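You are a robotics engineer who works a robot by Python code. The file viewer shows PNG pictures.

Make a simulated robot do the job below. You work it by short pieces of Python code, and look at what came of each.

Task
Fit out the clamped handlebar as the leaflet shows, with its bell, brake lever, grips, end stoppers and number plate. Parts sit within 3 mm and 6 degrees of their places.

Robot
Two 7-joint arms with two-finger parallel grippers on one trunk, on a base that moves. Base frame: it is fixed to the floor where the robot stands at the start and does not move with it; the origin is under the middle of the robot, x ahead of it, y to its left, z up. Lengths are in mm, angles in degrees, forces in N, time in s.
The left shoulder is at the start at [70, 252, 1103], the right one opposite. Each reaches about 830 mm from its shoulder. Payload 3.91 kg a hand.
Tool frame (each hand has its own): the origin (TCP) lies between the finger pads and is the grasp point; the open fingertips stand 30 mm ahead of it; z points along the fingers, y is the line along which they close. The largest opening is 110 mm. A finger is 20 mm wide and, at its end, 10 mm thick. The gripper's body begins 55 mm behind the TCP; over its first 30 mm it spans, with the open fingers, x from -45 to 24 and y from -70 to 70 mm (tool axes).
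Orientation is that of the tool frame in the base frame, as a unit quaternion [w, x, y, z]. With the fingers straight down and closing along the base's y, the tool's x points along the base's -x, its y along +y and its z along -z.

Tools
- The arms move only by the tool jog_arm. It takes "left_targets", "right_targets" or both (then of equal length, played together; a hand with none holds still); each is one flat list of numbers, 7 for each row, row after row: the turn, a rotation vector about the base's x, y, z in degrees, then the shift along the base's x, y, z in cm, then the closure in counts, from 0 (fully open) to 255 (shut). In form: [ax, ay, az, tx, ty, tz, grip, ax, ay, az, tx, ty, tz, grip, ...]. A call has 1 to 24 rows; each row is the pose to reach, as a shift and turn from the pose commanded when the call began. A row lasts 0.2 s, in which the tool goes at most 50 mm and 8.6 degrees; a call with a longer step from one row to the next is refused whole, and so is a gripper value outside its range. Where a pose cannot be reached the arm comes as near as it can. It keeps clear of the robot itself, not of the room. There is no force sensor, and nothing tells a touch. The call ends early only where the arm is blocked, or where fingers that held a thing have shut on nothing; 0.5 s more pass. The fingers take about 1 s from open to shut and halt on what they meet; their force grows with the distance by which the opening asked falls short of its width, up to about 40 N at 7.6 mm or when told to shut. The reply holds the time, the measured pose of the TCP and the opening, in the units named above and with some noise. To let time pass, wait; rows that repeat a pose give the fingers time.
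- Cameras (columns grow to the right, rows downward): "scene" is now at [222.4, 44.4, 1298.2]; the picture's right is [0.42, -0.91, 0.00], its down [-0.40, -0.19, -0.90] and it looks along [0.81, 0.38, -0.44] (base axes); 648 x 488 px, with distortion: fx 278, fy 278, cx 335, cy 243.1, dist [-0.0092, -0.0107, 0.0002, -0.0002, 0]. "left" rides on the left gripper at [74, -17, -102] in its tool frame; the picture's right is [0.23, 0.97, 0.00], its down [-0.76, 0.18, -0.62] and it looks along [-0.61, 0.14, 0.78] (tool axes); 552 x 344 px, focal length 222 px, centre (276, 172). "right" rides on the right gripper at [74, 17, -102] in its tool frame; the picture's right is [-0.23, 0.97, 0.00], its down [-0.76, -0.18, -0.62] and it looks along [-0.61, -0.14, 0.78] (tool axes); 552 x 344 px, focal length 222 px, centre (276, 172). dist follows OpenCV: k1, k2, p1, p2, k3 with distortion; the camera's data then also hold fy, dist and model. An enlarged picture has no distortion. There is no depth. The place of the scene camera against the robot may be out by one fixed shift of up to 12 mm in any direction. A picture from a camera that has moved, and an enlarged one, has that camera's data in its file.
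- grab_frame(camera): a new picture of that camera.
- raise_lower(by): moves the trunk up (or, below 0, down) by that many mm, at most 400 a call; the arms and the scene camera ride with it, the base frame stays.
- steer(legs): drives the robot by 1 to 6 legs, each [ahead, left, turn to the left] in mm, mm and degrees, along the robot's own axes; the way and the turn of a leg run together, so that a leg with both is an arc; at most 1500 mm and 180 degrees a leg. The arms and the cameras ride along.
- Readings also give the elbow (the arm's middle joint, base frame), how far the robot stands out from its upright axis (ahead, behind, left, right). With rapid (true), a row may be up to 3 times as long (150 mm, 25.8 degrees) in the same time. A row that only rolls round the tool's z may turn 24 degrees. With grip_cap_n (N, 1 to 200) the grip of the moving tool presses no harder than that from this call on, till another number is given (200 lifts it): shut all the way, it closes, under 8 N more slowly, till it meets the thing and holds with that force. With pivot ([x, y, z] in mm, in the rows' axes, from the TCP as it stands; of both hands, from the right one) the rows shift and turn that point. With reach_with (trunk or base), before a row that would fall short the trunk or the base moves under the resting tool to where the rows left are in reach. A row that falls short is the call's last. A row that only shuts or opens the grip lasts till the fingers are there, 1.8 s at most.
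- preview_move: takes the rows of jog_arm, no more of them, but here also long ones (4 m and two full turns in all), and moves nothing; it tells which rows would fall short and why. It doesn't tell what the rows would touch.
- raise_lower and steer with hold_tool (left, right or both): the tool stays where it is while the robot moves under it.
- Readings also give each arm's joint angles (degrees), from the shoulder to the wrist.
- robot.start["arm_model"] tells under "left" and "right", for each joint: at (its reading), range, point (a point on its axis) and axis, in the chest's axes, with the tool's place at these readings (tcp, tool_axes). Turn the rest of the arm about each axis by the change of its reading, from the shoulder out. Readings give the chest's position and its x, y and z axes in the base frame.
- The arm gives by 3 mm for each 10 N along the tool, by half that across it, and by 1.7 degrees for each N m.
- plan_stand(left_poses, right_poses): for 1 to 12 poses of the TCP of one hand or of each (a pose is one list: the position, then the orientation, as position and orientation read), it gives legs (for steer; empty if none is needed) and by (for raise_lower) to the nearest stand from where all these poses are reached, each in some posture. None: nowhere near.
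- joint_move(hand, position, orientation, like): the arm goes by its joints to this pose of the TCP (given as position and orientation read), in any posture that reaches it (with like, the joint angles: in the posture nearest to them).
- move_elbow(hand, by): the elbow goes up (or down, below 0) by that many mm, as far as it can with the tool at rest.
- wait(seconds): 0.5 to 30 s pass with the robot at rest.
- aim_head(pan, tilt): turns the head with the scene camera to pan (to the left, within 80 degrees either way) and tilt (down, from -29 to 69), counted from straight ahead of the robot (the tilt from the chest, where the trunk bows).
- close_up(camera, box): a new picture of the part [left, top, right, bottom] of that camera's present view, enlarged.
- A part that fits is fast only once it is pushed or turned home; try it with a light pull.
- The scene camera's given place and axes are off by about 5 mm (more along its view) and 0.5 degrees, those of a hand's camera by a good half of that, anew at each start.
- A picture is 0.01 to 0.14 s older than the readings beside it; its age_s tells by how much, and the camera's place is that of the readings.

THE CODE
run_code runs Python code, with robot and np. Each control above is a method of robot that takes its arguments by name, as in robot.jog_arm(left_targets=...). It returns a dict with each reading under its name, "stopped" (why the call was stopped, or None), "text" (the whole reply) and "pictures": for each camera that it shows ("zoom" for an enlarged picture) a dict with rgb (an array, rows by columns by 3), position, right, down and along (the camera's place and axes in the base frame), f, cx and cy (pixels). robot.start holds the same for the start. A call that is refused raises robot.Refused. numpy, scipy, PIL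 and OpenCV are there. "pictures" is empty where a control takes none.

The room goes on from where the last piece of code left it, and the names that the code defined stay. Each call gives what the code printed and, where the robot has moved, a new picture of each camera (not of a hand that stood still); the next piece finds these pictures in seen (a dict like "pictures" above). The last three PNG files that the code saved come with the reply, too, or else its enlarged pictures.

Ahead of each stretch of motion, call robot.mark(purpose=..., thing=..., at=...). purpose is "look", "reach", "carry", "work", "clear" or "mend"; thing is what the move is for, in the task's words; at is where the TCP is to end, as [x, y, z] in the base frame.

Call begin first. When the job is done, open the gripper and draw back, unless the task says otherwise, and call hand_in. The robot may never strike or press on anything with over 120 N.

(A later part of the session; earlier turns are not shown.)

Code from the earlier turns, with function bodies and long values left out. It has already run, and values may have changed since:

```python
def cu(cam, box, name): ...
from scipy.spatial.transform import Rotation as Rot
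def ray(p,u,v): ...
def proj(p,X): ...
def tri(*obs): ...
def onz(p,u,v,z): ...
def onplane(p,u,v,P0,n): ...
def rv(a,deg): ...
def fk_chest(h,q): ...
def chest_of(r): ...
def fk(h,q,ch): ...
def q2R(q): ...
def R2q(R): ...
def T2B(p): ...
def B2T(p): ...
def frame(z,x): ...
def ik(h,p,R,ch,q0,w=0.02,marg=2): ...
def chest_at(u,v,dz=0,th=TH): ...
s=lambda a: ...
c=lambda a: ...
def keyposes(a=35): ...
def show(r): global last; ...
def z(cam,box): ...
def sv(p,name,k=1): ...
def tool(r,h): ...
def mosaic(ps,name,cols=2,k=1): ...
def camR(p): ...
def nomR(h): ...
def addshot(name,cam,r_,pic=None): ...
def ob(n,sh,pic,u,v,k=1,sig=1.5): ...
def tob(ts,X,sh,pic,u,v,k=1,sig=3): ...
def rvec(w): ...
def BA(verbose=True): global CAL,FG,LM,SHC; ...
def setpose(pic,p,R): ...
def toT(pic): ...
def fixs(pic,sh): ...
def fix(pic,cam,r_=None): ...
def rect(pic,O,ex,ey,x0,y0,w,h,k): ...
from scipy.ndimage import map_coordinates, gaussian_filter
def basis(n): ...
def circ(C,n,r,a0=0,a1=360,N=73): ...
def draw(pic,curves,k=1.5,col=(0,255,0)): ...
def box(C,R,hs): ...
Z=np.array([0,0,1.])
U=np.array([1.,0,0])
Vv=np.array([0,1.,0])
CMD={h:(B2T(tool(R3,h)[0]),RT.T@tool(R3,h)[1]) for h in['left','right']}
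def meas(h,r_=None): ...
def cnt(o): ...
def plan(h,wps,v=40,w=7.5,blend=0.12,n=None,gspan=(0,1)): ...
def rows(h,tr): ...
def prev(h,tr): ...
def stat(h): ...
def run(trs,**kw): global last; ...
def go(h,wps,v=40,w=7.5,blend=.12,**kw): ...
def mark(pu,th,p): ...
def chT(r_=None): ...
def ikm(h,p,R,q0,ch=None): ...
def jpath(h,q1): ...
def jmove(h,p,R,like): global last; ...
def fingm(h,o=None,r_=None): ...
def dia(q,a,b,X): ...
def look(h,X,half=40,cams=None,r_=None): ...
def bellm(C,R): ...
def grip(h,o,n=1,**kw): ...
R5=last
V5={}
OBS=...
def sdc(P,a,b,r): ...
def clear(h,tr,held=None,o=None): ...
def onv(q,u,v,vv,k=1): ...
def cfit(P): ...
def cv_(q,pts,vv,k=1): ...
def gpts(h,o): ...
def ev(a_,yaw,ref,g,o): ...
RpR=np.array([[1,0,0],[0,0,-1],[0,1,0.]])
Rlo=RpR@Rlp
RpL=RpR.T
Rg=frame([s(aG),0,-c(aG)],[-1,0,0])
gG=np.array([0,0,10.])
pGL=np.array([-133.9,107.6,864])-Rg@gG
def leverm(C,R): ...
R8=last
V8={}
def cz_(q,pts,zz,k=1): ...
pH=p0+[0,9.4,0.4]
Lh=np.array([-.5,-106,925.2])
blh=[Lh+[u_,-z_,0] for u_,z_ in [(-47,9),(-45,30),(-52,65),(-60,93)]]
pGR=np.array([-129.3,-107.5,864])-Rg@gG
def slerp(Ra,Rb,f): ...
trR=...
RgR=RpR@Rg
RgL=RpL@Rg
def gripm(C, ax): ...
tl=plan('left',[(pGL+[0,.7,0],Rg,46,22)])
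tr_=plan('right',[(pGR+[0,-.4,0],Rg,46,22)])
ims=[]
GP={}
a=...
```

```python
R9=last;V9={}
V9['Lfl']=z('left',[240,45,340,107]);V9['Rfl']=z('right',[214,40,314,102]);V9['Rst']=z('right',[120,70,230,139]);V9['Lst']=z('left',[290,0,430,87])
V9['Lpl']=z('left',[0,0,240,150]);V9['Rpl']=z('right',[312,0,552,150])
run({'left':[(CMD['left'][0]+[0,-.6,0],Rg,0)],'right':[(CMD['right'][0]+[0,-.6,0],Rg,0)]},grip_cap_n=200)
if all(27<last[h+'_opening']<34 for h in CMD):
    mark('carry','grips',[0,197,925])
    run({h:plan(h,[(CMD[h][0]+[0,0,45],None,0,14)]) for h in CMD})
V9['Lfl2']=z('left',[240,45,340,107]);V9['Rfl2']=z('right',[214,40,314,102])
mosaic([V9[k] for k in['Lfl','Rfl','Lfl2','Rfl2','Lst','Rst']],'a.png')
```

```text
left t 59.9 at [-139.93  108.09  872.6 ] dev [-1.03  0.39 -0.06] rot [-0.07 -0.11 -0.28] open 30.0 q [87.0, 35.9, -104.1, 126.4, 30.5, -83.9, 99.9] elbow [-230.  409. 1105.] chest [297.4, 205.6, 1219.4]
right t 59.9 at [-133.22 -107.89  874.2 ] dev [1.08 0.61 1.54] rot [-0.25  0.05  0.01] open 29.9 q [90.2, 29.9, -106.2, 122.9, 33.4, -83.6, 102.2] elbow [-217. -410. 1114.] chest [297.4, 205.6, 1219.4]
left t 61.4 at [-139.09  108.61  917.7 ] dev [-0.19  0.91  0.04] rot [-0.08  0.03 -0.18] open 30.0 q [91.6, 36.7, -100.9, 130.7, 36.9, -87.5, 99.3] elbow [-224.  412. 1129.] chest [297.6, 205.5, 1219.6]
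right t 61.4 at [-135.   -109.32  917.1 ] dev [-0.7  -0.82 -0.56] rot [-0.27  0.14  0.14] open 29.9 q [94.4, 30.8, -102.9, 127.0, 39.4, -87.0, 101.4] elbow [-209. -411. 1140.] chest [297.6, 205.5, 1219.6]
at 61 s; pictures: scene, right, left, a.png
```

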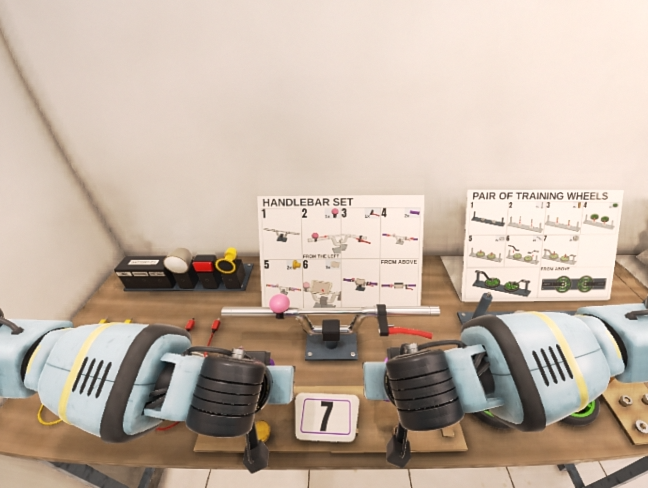

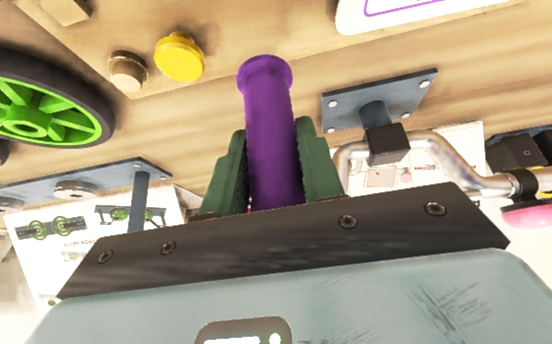

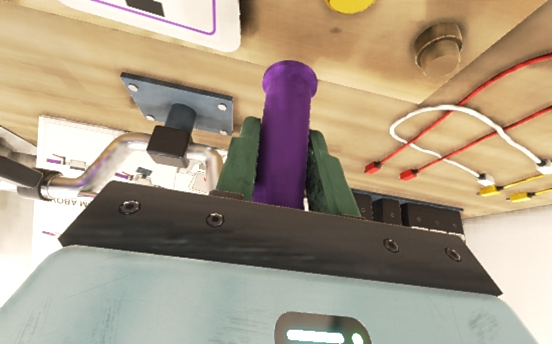

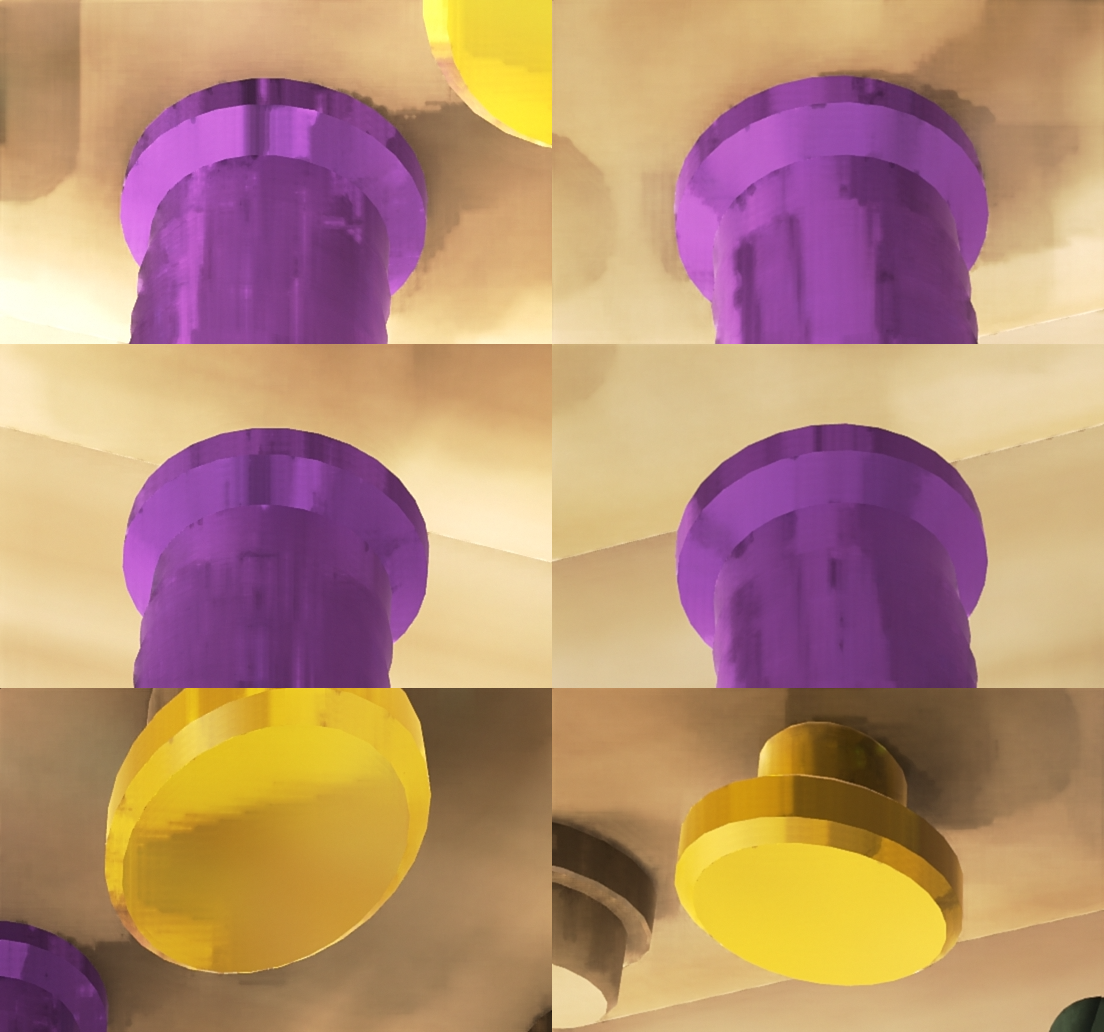

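```python
OBS.pop('gL');OBS.pop('gR')
axT=Rg.T@Z;gF=gG-56.5*axT
heldG=np.concatenate([circ(gF+t*axT,axT,19.5 if t<5 else 16,N=25) for t in [0,4,15,30,45,60,75,90,98.5]])
BAR={'left':np.array([-.4,226.8,925.2]),'right':np.array([-.5,-227.9,925.2])};SG={'left':1,'right':-1};RG={'left':RgL,'right':RgR}
TR={}
for h in CMD:
    sg=SG[h];pon=BAR[h]+[0,sg*14,0]-RG[h]@gF
    TR[h]=plan(h,[([-128,sg*235,935],rv(U,-sg*45)@Rg,0),([-65,sg*320,928],rv(U,-sg*82)@Rg,0),(pon+[0,sg*16,0],RG[h],0),(pon,RG[h],0,12)],w=7.5,n=17)
    clear(h,TR[h],heldG,30);prev(h,TR[h])
    print(pon)
```

```text
17 rows {'*bar': (15.7, 17), '*stL': (28.8, 1)}
every row is in reach
[ -5.4  305.96 925.2 ]
17 rows {'wheel': (38.2, 17), 'post': (36.5, 17), 'bl2': (34.5, 8), '*bar': (16.5, 17), '*stR': (20.5, 3), '*post': (25.6, 16), '*bl2': (20.8, 11)}
every row is in reach
[  -5.5  -307.06  925.2 ]
at 61 s; pictures: scene
```

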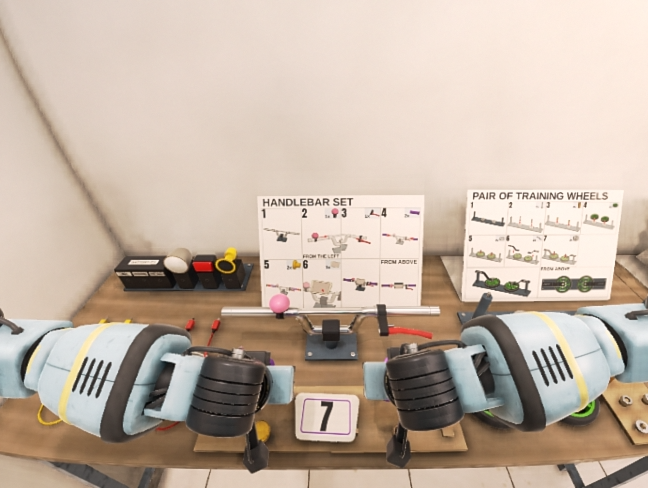

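```python
run(TR)
def barm(h): return [circ(BAR[h],Vv,10.2),circ(BAR[h]-[0,SG[h]*20,0],Vv,10.8)]
GA={};GB={};ims=[]
for h in CMD:
    p,R=meas(h);m=gripm(p+R@(gF+98.5*axT),R@axT)+barm(h)
    GA[h],=look(h,BAR[h]+[0,SG[h]*5,0],50,[h]);GB[h],=look(h,BAR[h]+[0,SG[h]*40,0],60,['scene'])
    ims+=[draw(GA[h],m,1.4),draw(GB[h],m,1)]
mosaic(ims,'a.png')
```

```text
left t 67.0 at [ -5.5 306.  924.7] dev [-0.1   0.04 -0.5 ] rot [-0.14 -0.18 -0.02] open 30.0 q [30.9, 36.6, -6.4, 75.5, 128.3, -63.2, -2.4] elbow [-403.  434.  961.] chest [296.8, 206.7, 1219.7]
right t 67.0 at [  -4.66 -307.16  925.5 ] dev [ 0.84 -0.1   0.3 ] rot [-0.12  0.14 -0.01] open 29.9 q [91.7, 56.5, -121.4, 77.6, 43.6, 55.6, 121.1] elbow [-311. -530. 1144.] chest [296.8, 206.7, 1219.7]
at 67 s; pictures: scene, right, left, a.png
```

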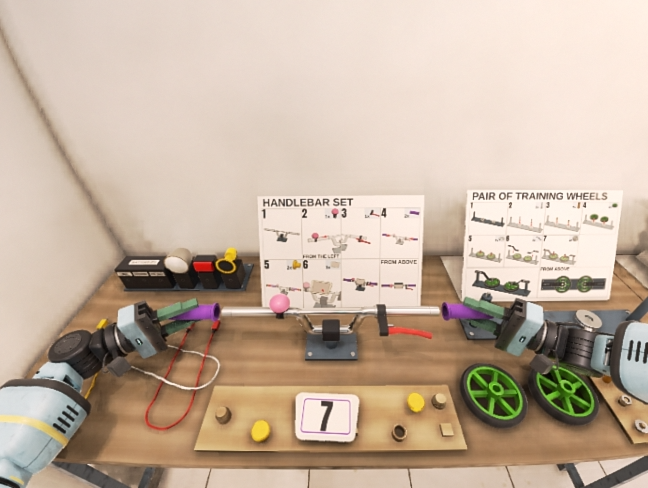

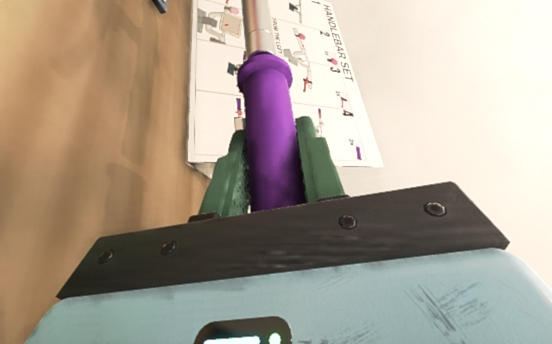

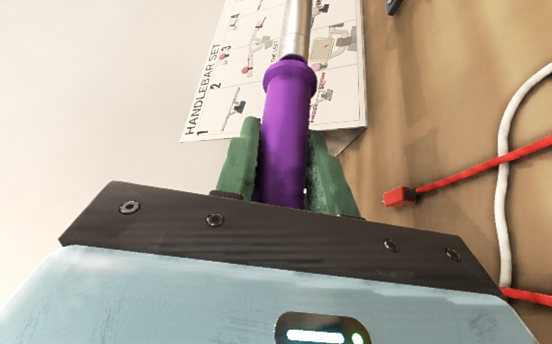

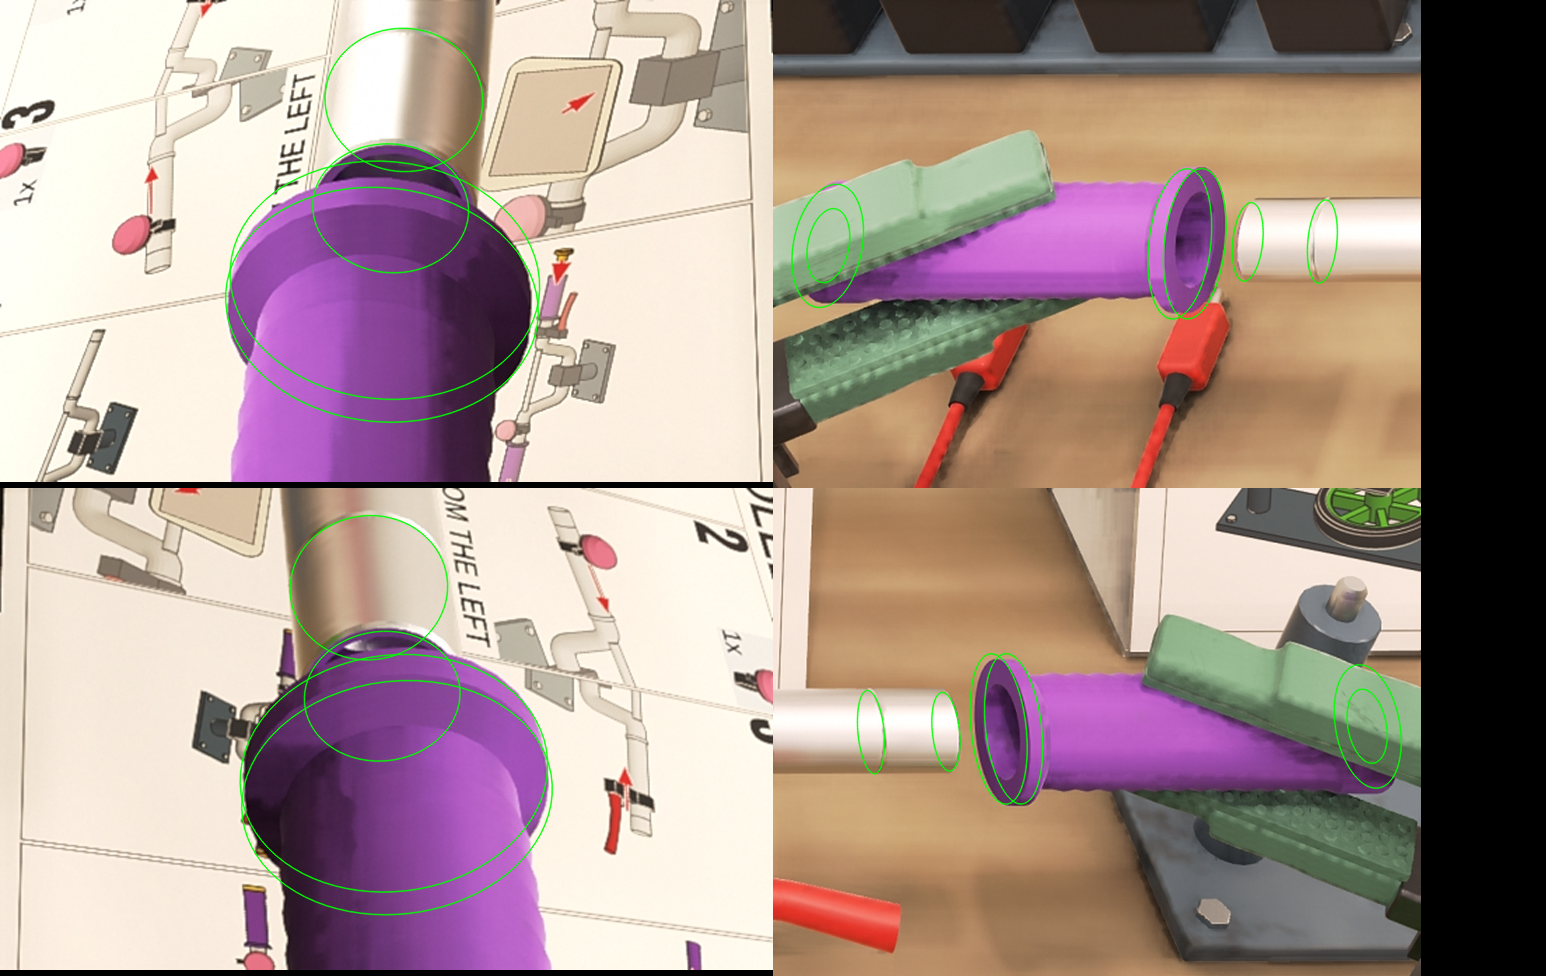

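```python
def side(q,O,x0,w,hh=26,k=7):
    d=O-q['position'];d[1]=0;d/=np.linalg.norm(d);e=np.array([d[2],0,-d[0]]);e*=np.sign(e[2]) # 'up' in the view
    return rect(q,O,Vv,-e,x0,-hh,w,2*hh,k),e
def edges(im,xa,xb,r,hh=26,k=7,tol=2.5):
    pr_=gaussian_filter(im[:,int(xa*k):int(xb*k)].astype(float).mean(1),(1,0));g=np.linalg.norm(np.gradient(pr_,axis=0),axis=1);o=[]
    for sg in(1,-1):
        c0=(hh-sg*r)*k;i0=int(c0-tol*k);i=i0+np.argmax(g[i0:int(c0+tol*k)]);w=g[i-2:i+3]**2;o.append(hh-((np.arange(i-2,i+3)*w).sum()/w.sum()+.5)/k)
    return round((o[0]+o[1])/2,2),round(o[0]-o[1],2)
ims=[]
for h in CMD:
    sg=SG[h]
    for q in(GA[h],GB[h]):
        x0=-40 if sg>0 else -110
        im,e=side(q,BAR[h].copy(),x0,150)
        if sg<0: im=im[:,::-1]
        ims.append(im)
        print(h,e,'bar',[edges(im,a,a+6,11) for a in(12,24)],'grip',[edges(im,a,a+12,15.7) for a in(68,80,92)])
mosaic(ims,'a.png',cols=1)
```

```text
code56:7: RuntimeWarning: invalid value encountered in scalar divide
  c0=(hh-sg*r)*k;i0=int(c0-tol*k);i=i0+np.argmax(g[i0:int(c0+tol*k)]);w=g[i-2:i+3]**2;o.append(hh-((np.arange(i-2,i+3)*w).sum()/w.sum()+.5)/k)
left [ 0.16 -0.    0.99] bar [(np.float64(0.14), np.float64(23.0)), (np.float64(0.64), np.float64(23.72))] grip [(np.float64(-0.24), np.float64(30.4)), (np.float64(-0.34), np.float64(30.56)), (np.float64(nan), np.float64(nan))]
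left [ 0.79 -0.    0.62] bar [(np.float64(1.07), np.float64(19.63)), (np.float64(1.06), np.float64(19.44))] grip [(np.float64(0.65), np.float64(30.28)), (np.float64(0.66), np.float64(30.25)), (np.float64(-0.05), np.float64(29.13))]
right [ 0.15 -0.    0.99] bar [(np.float64(0.64), np.float64(23.05)), (np.float64(0.46), np.float64(25.74))] grip [(np.float64(0.31), np.float64(30.69)), (np.float64(0.26), np.float64(30.68)), (np.float64(nan), np.float64(nan))]
right [ 0.79 -0.    0.62] bar [(np.float64(0.33), np.float64(22.04)), (np.float64(0.27), np.float64(22.05))] grip [(np.float64(-0.22), np.float64(30.3)), (np.float64(-0.16), np.float64(30.16)), (np.float64(-0.62), np.float64(29.71))]
at 67 s; pictures: a.png
```

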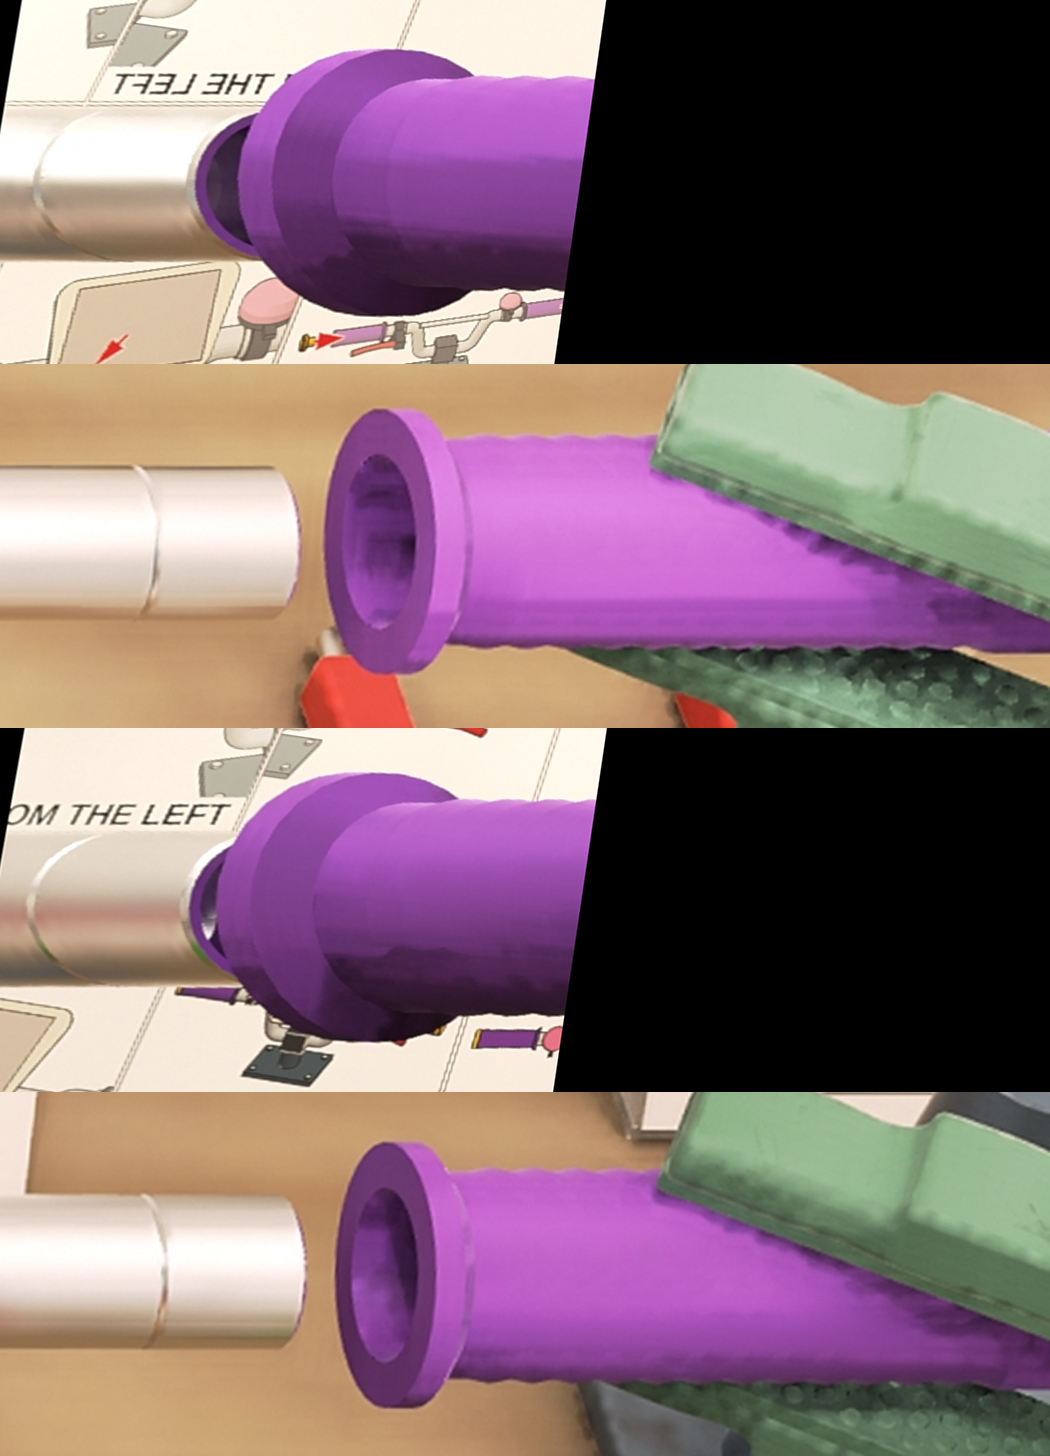

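```python
P0={'left':CMD['left'][0]+[-.1,0,-.1],'right':CMD['right'][0]+[.9,0,-.4]}
def inw(h,d): return P0[h]+[0,-SG[h]*d,0]
run({h:plan(h,[(inw(h,9),None,0,6),(inw(h,35),None,0,5.5)]) for h in CMD})
def both(half=60,off=10):
    ims=[]
    for h in CMD:
        q,=look(h,BAR[h]+[0,SG[h]*off,0],half,['scene']);ims.append(q)
    return ims
mosaic(both(),'a.png')
```

```text
left t 69.1 at [ -5.32 270.81 925.6 ] dev [ 0.18 -0.15  0.5 ] rot [-0.14 -0.18 -0.02] open 30.0 q [29.9, 34.6, -8.0, 79.9, 125.8, -58.8, -0.6] elbow [-409.  423.  952.] chest [297.0, 206.7, 1219.7]
right t 69.1 at [  -4.28 -272.21  925.5 ] dev [ 0.32 -0.15  0.7 ] rot [-0.17  0.24 -0.26] open 29.9 q [90.7, 55.2, -119.0, 81.7, 45.7, 50.5, 117.4] elbow [-306. -523. 1140.] chest [297.0, 206.7, 1219.7]
at 69 s; pictures: scene, right, left, a.png
```

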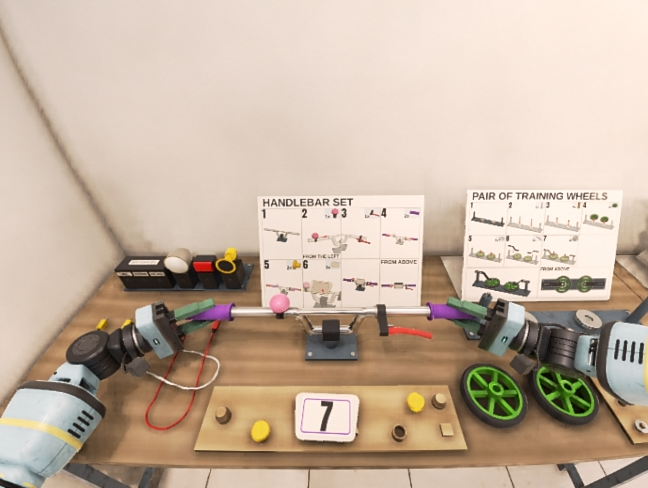

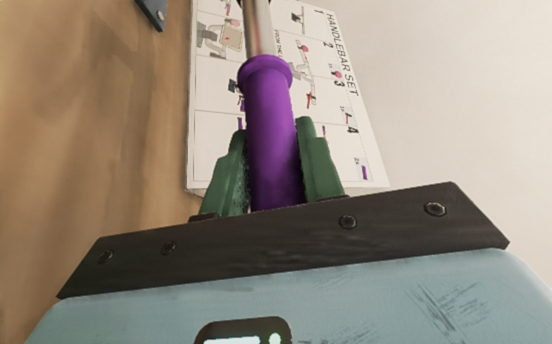

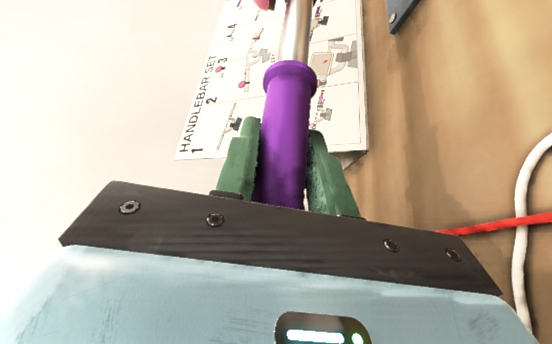

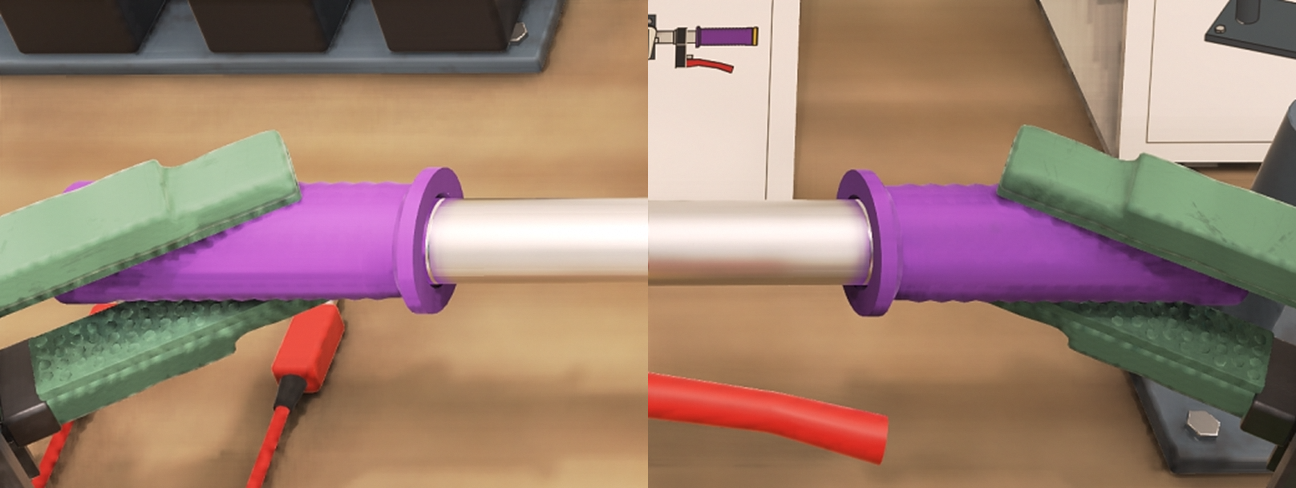

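```python
m=min(clear(h,plan(h,[(inw(h,115),None,0,16)]),None,30) for h in CMD)
if m>3:
    run({h:plan(h,[(inw(h,102),None,0,15)]) for h in CMD})
    if all(abs((meas(h)[0]-CMD[h][0])[1])<3 for h in CMD):
        mark('work','grips',inw('left',110.5))
        run({h:plan(h,[(inw(h,108),None,0,4),(inw(h,115.5),None,0,2.5)]) for h in CMD})
ims=both(70,-45)
mosaic([draw(q,gripm(BAR[h]+[0,SG[h]*3,0],[0,SG[h],0]),1) for q,h in zip(ims,CMD)],'a.png',k=1.3)
```

```text
7 rows {'bar': (3.7, 2), 'bell': (35.5, 7)}
7 rows {'bar': (4.0, 2), 'wheel': (37.8, 5), 'post': (35.2, 1), 'bl1': (38.3, 7), 'bl2': (27.0, 7)}
left t 70.8 at [ -5.62 204.18 925.3 ] dev [-0.12  0.22  0.2 ] rot [-0.15 -0.1   0.06] open 30.0 q [29.9, 31.3, -13.5, 86.5, 121.3, -49.9, 2.6] elbow [-405.  407.  938.] chest [297.4, 205.9, 1218.6]
right t 70.8 at [  -4.77 -204.56  924.2 ] dev [-0.17  0.5  -0.6 ] rot [-0.14  0.32 -0.02] open 29.9 q [89.1, 50.9, -115.7, 87.1, 52.0, 42.6, 109.4] elbow [-289. -506. 1128.] chest [297.4, 205.9, 1218.6]
left t 72.3 at [ -5.67 196.17 924.5 ] dev [-0.17  5.71 -0.6 ] rot [ 0.01 -0.08  0.06] open 30.0 q [29.8, 30.8, -14.1, 87.3, 120.3, -48.8, 3.1] elbow [-406.  405.  935.] chest [297.3, 205.6, 1218.7]
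right t 72.3 at [  -3.8  -198.32  925.5 ] dev [ 0.8  -6.76  0.7 ] rot [-0.21  0.35 -0.01] open 29.9 q [88.7, 50.3, -114.9, 87.5, 52.7, 41.5, 108.5] elbow [-286. -503. 1124.] chest [297.3, 205.6, 1218.7]
at 72 s; pictures: scene, right, left, a.png
```

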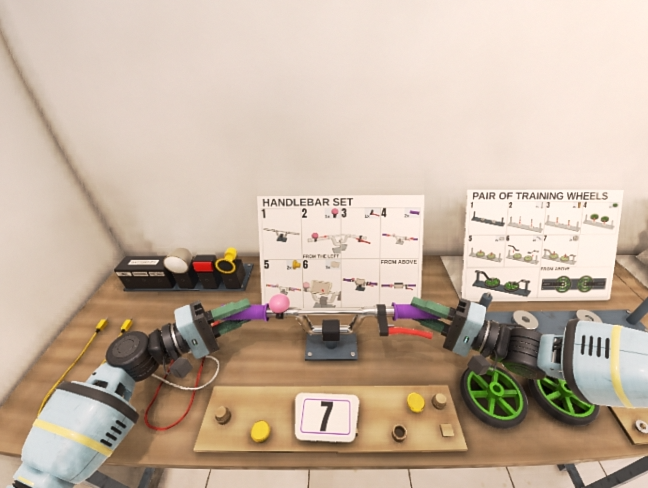

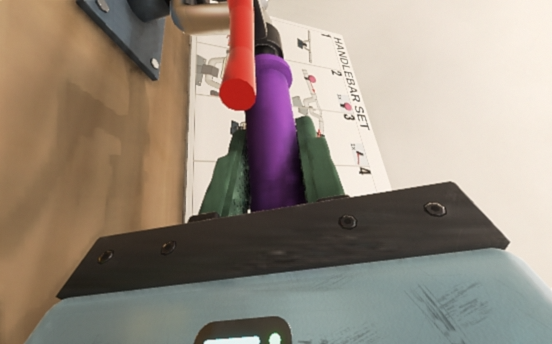

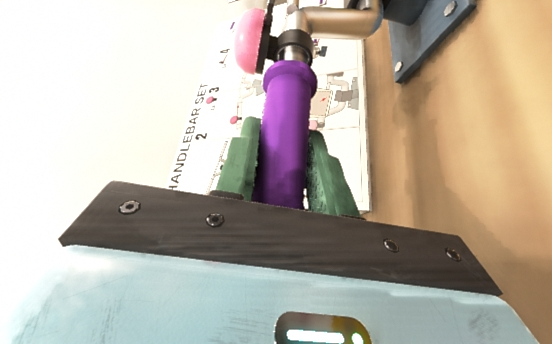

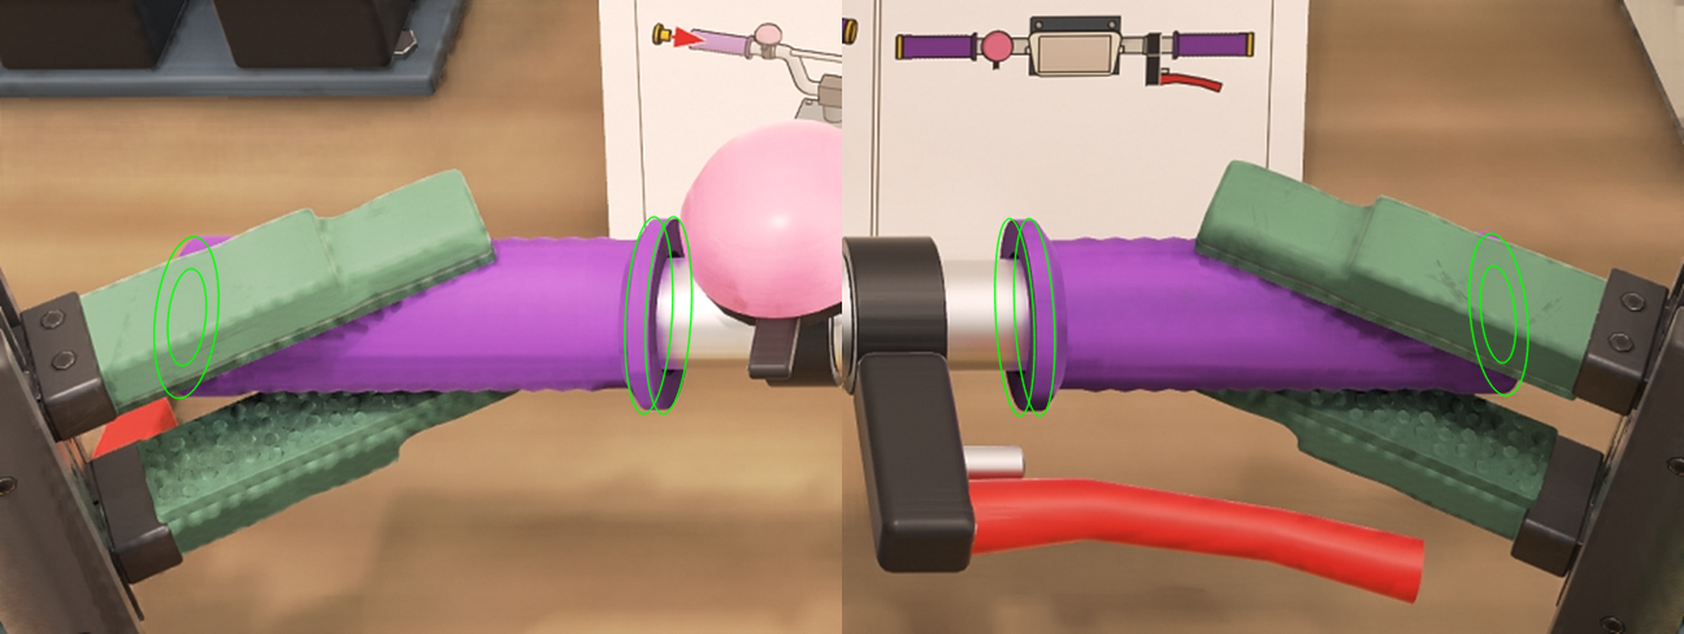

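```python
DH={'left':109.7,'right':109.2};ims0=ims
run({h:plan(h,[(inw(h,DH[h]-2),None,0,3)]) for h in CMD})
ims=both(70,-45)
mosaic([ims0[0]['rgb'][150:330,448:648],ims0[1]['rgb'][150:330,0:200],ims[0]['rgb'][150:330,448:648],ims[1]['rgb'][150:330,0:200]],'a.png',k=3)
addshot('l9','left',R9);addshot('r9','right',R9);addshot('r8','right',R8)
def stopm(C,ax):
    C=np.array(C,float);ax=np.array(ax,float)
    return [circ(C,ax,14),circ(C-2*ax,ax,16),circ(C-8*ax,ax,16),circ(C-25*ax,ax,8.6)]
SL=B2T(LM['stL']);SR=B2T(LM['stR'])
mosaic([draw(fix(V9['Lst'],'left',R9),stopm(SL,Z),1),draw(fix(V9['Rst'],'right',R9),stopm(SR,Z),1),draw(fix(V5['st'],'left',R5),stopm(SL,Z),1),draw(fix(V8['st'],'right',R8),stopm(SR,Z),1)],'b.png',k=1.3)
```

```text
left t 73.4 at [ -5.57 196.15 924.4 ] dev [-0.07 -2.11 -0.7 ] rot [ 0.01 -0.08  0.06] open 30.0 q [29.8, 30.7, -14.1, 87.3, 120.3, -49.0, 3.1] elbow [-406.  405.  935.] chest [297.6, 205.5, 1218.6]
right t 73.4 at [  -3.71 -198.34  925.5 ] dev [0.89 1.52 0.7 ] rot [-0.21  0.35 -0.01] open 29.9 q [88.6, 50.3, -114.8, 87.5, 52.6, 41.5, 108.6] elbow [-287. -505. 1122.] chest [297.6, 205.5, 1218.6]
at 73 s; pictures: scene, a.png, b.png
```

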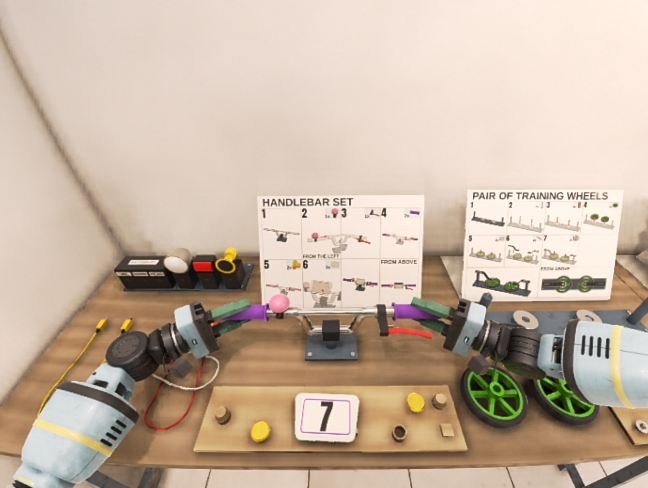

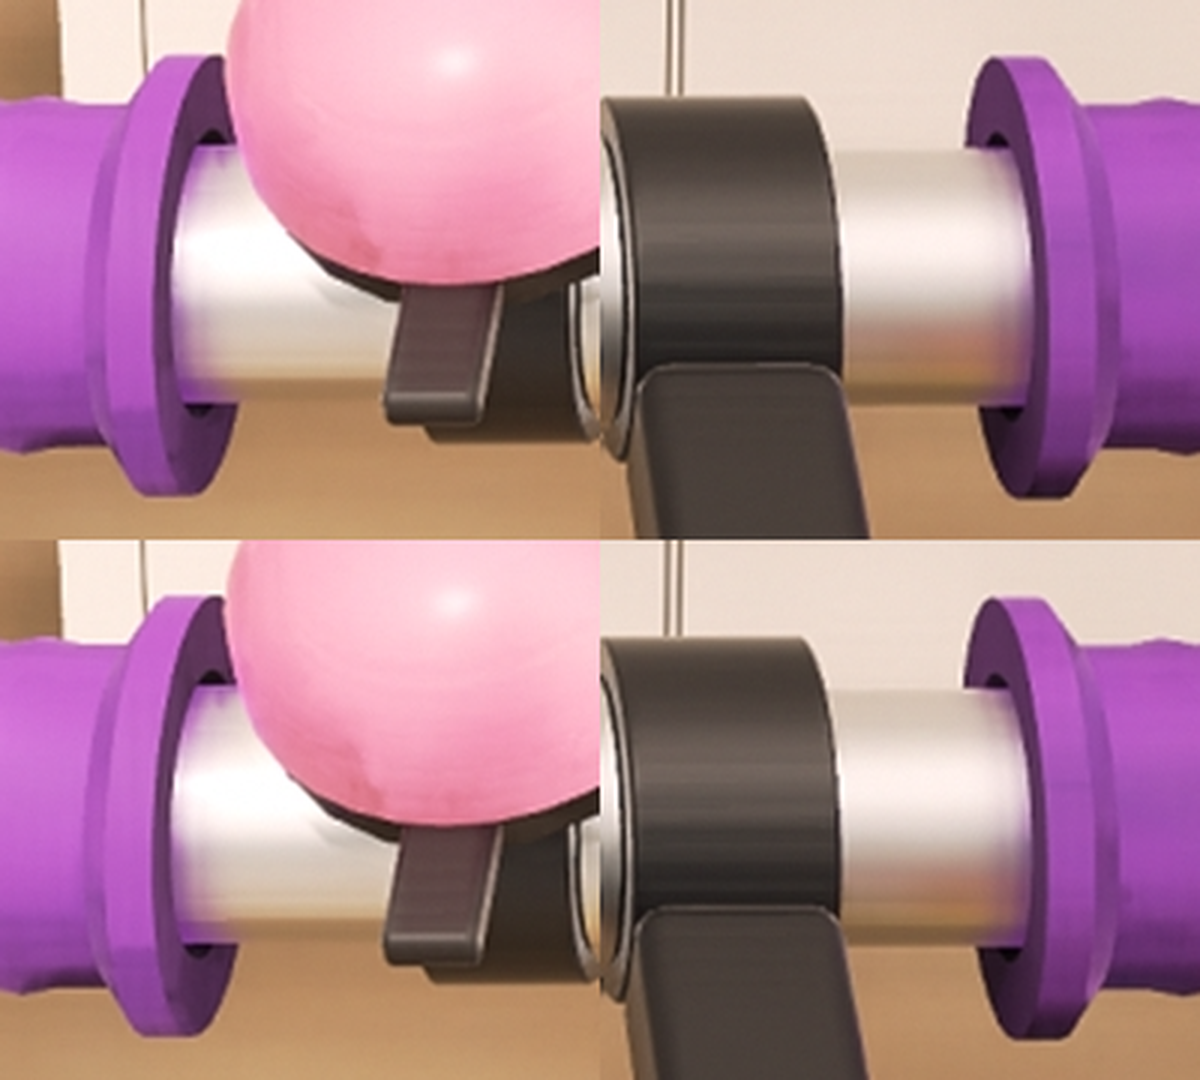

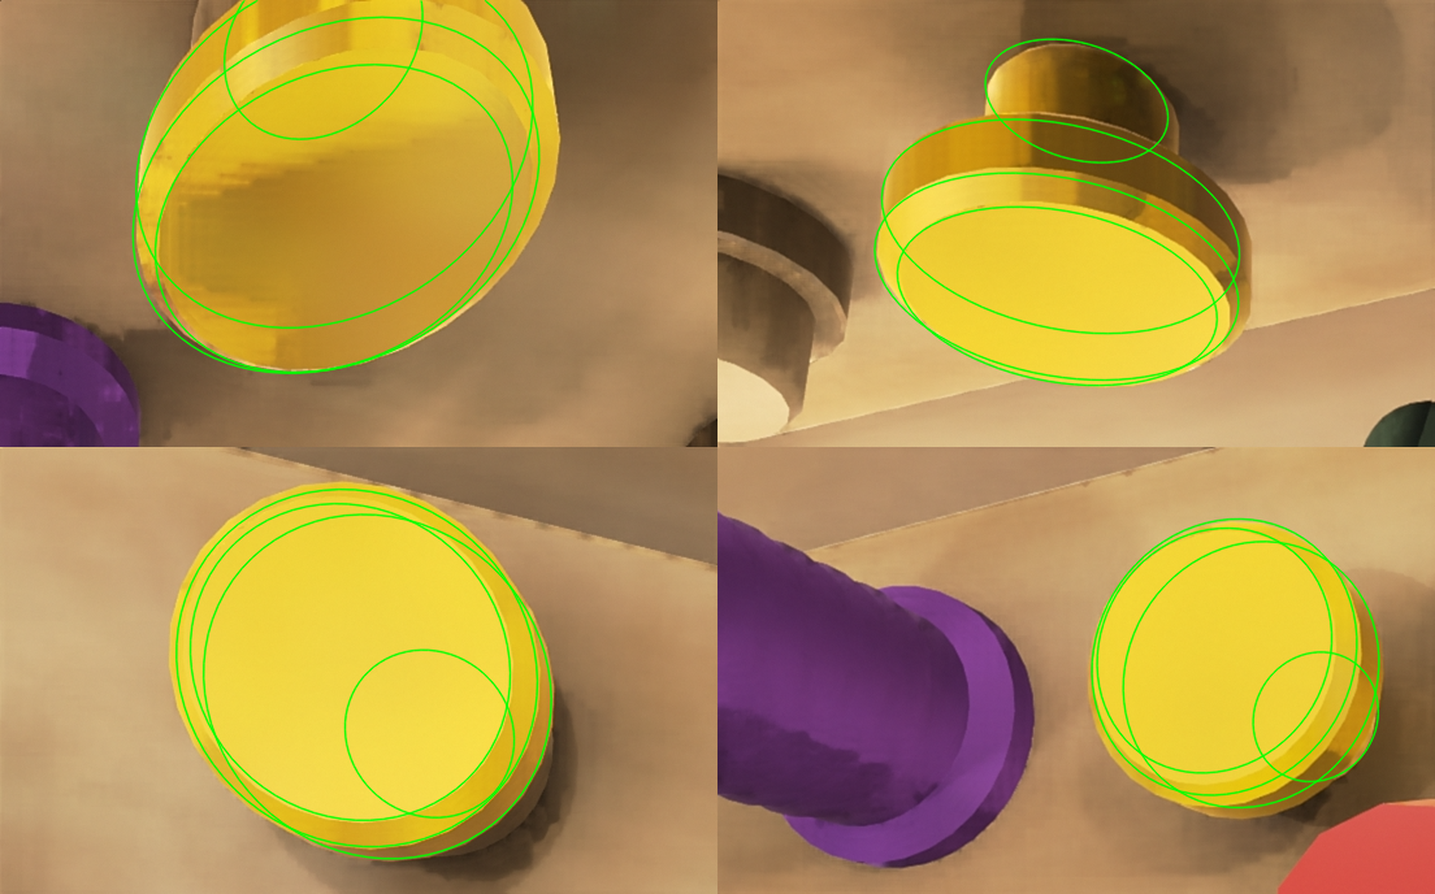

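```python
mark('clear','grips',inw('left',109.7)-RgL[:,2]*60)
run({h:[(inw(h,DH[h]),RG[h],50)] for h in CMD})
OBS['gL']=([-.4,131,925.2],[-.4,231,925.2],16.2);OBS['gR']=([-.5,-132,925.2],[-.5,-232,925.2],16.2)
OBS['pegL']=([-160,204.4,806],[-160,204.4,835],14);OBS['pegR']=([-135,-215.7,806],[-135,-215.7,829],14)
aS=15;Rs=frame([s(aS),0,-c(aS)],[-1,0,0]);ST={'left':SL+[-.5,.3,0],'right':SR+[0,.3,0]}
pS={h:ST[h]-[0,0,6.8]-Rs@[0,0,30.] for h in CMD};RS={'left':RpL@Rs,'right':RpR@Rs}
for h in CMD:
    sg=SG[h];p0=CMD[h][0]
    TR[h]=plan(h,[(p0+[-35,sg*50,0],RG[h],52,25),([-105,sg*250,935],slerp(RG[h],Rs,.25),52),(pS[h]+[-5,sg*25,70],slerp(RG[h],Rs,.85),50),(pS[h]+[0,0,25],Rs,48,18)],w=7.5,n=19,blend=.09)
    clear(h,TR[h]);prev(h,TR[h])
    prev(h,TR[h][1::2]+[(pS[h],Rs,0),(pS[h]+[0,0,40],Rs,0),(np.array([-110,sg*260,920]),rv(U,-sg*50)@Rs,0),(np.array([-8,sg*305,925]),RS[h],0),(np.array([-8,sg*255,925]),RS[h],0)])
```

```text
left t 74.1 at [ -5.48 195.2  924.1 ] dev [ 0.02 -1.06 -1.  ] rot [ 0.01 -0.08  0.06] open 50.0 q [29.9, 30.8, -14.0, 87.2, 120.3, -49.1, 3.1] elbow [-406.  405.  935.] chest [297.0, 205.7, 1218.6]
right t 74.1 at [  -4.52 -197.43  925.2 ] dev [0.08 0.43 0.4 ] rot [-0.14 -0.12 -0.1 ] open 49.7 q [88.4, 50.4, -114.7, 87.6, 52.5, 41.6, 108.2] elbow [-287. -504. 1125.] chest [297.0, 205.7, 1218.6]
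19 rows {'bar': (13.7, 1), 'stL': (18.4, 19), 'gL': (8.7, 1)}
every row is in reach
every row is in reach
19 rows {'bar': (14.0, 1), 'stR': (17.5, 19), 'wheel': (37.8, 2), 'cup': (36.2, 19), 'bl2': (23.1, 5), 'gR': (8.4, 1), 'pegR': (22.6, 19)}
every row is in reach
every row is in reach
at 74 s; pictures: scene, right, left
```

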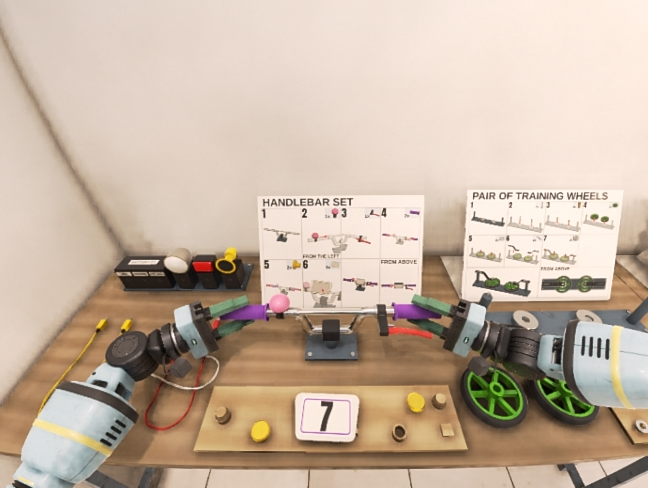

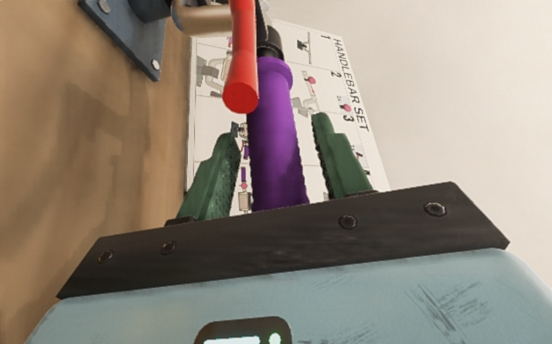

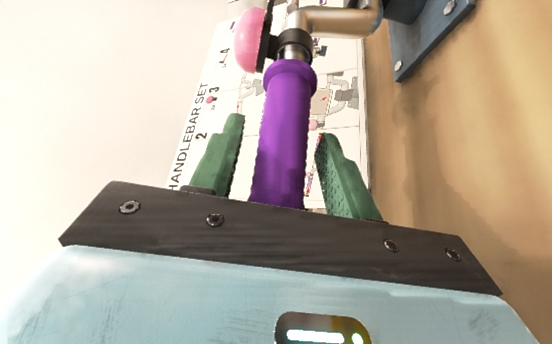

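```python
mark('reach','end stoppers',pS['left'])
run(TR)
def stopm(C,ax):
    C=np.array(C,float);ax=np.array(ax,float)
    return [circ(C,ax,14.4),circ(C-2*ax,ax,16.4),circ(C-8*ax,ax,16.4),circ(C-25*ax,ax,9)]
ims=[];SA={}
for h in CMD:
    SA[h],=look(h,ST[h]-[0,0,8],38,[h]);ims.append(draw(SA[h],stopm(ST[h],Z),1.5))
mosaic(ims,'a.png')
```

```text
left t 78.4 at [-198.34  126.17  882.4 ] dev [-0.09  1.54  0.03] rot [0.06 0.07 0.32] open 50.0 q [48.5, 34.4, -59.3, 132.9, 32.6, -107.7, 72.1] elbow [-335.  409.  972.] chest [297.4, 205.8, 1218.2]
right t 78.4 at [-149.29 -165.23  882.3 ] dev [-0.06  0.11  0.99] rot [ 0.3  -0.07  0.12] open 49.7 q [113.4, 33.5, -126.3, 124.8, 56.7, -62.2, 101.8] elbow [-211. -429. 1226.] chest [297.4, 205.8, 1218.2]
at 78 s; pictures: scene, right, left, a.png
```

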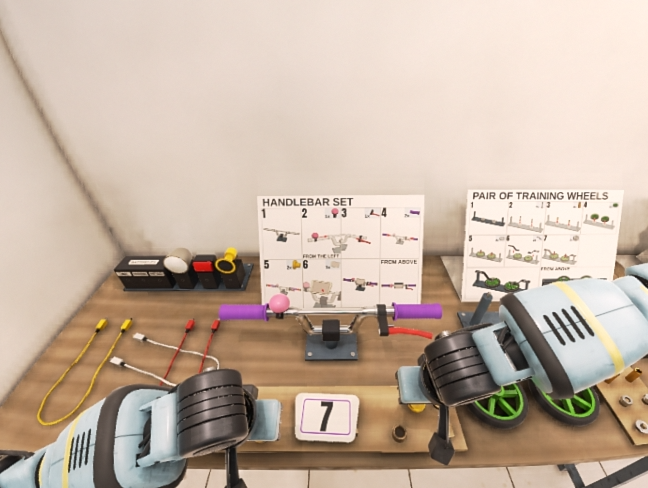

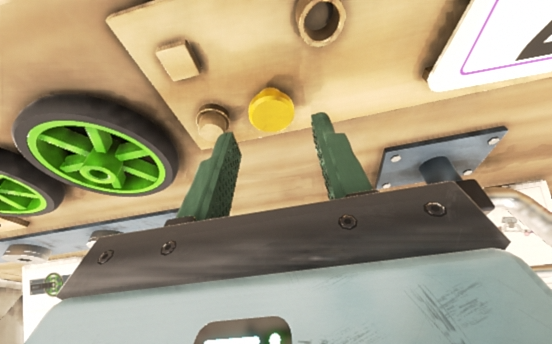

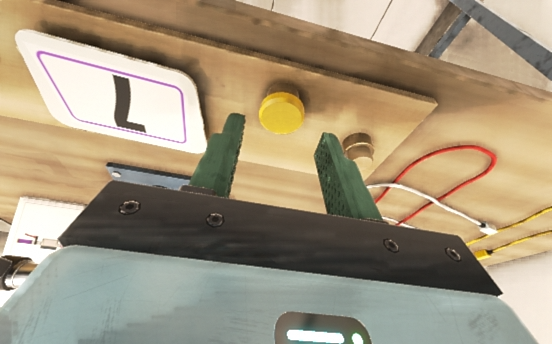

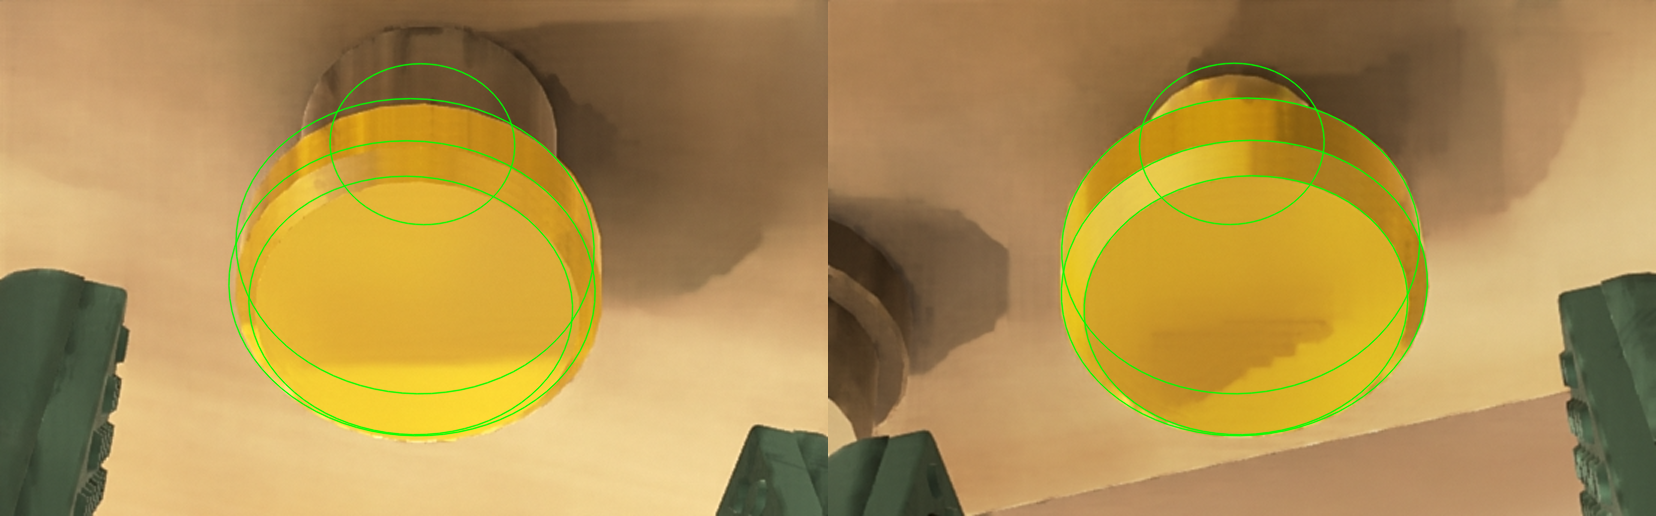

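```python
R10=last;V10={}
V10['Lpl']=z('left',[0,20,224,160]);V10['Rpl']=z('right',[392,0,552,100])
run({'left':plan('left',[(pS['left']+[.2,-.9,.2],Rs,43,9)]),'right':plan('right',[(pS['right']+[0,-.1,-.7],Rs,43,9)])})
ims=[]
for h in CMD:
    SA[h],=look(h,ST[h]-[0,0,8],38,[h]);ims.append(draw(SA[h],stopm(ST[h],Z)+fingm(h),1.5))
    p,R=meas(h);print(h,'tip centre - cap top',p+R@[0,0,30]-ST[h])
mosaic(ims,'a.png')
```

```text
left t 79.8 at [-197.14  123.42  857.5 ] dev [ 0.9  -0.31 -0.07] rot [0.19 0.17 0.34] open 43.8 q [46.5, 34.6, -61.1, 130.0, 29.5, -103.7, 71.2] elbow [-344.  404.  966.] chest [297.3, 205.7, 1218.5]
right t 79.8 at [-148.22 -164.15  855.7 ] dev [1.01 1.29 0.09] rot [ 0.18 -0.17  0.11] open 44.1 q [107.5, 33.8, -124.5, 122.2, 52.8, -63.1, 101.1] elbow [-211. -432. 1193.] chest [297.3, 205.7, 1218.5]
left tip centre - cap top [ 1.02 -1.07 -6.69]
right tip centre - cap top [ 1.1   1.29 -7.38]
at 80 s; pictures: scene, right, left, a.png
```

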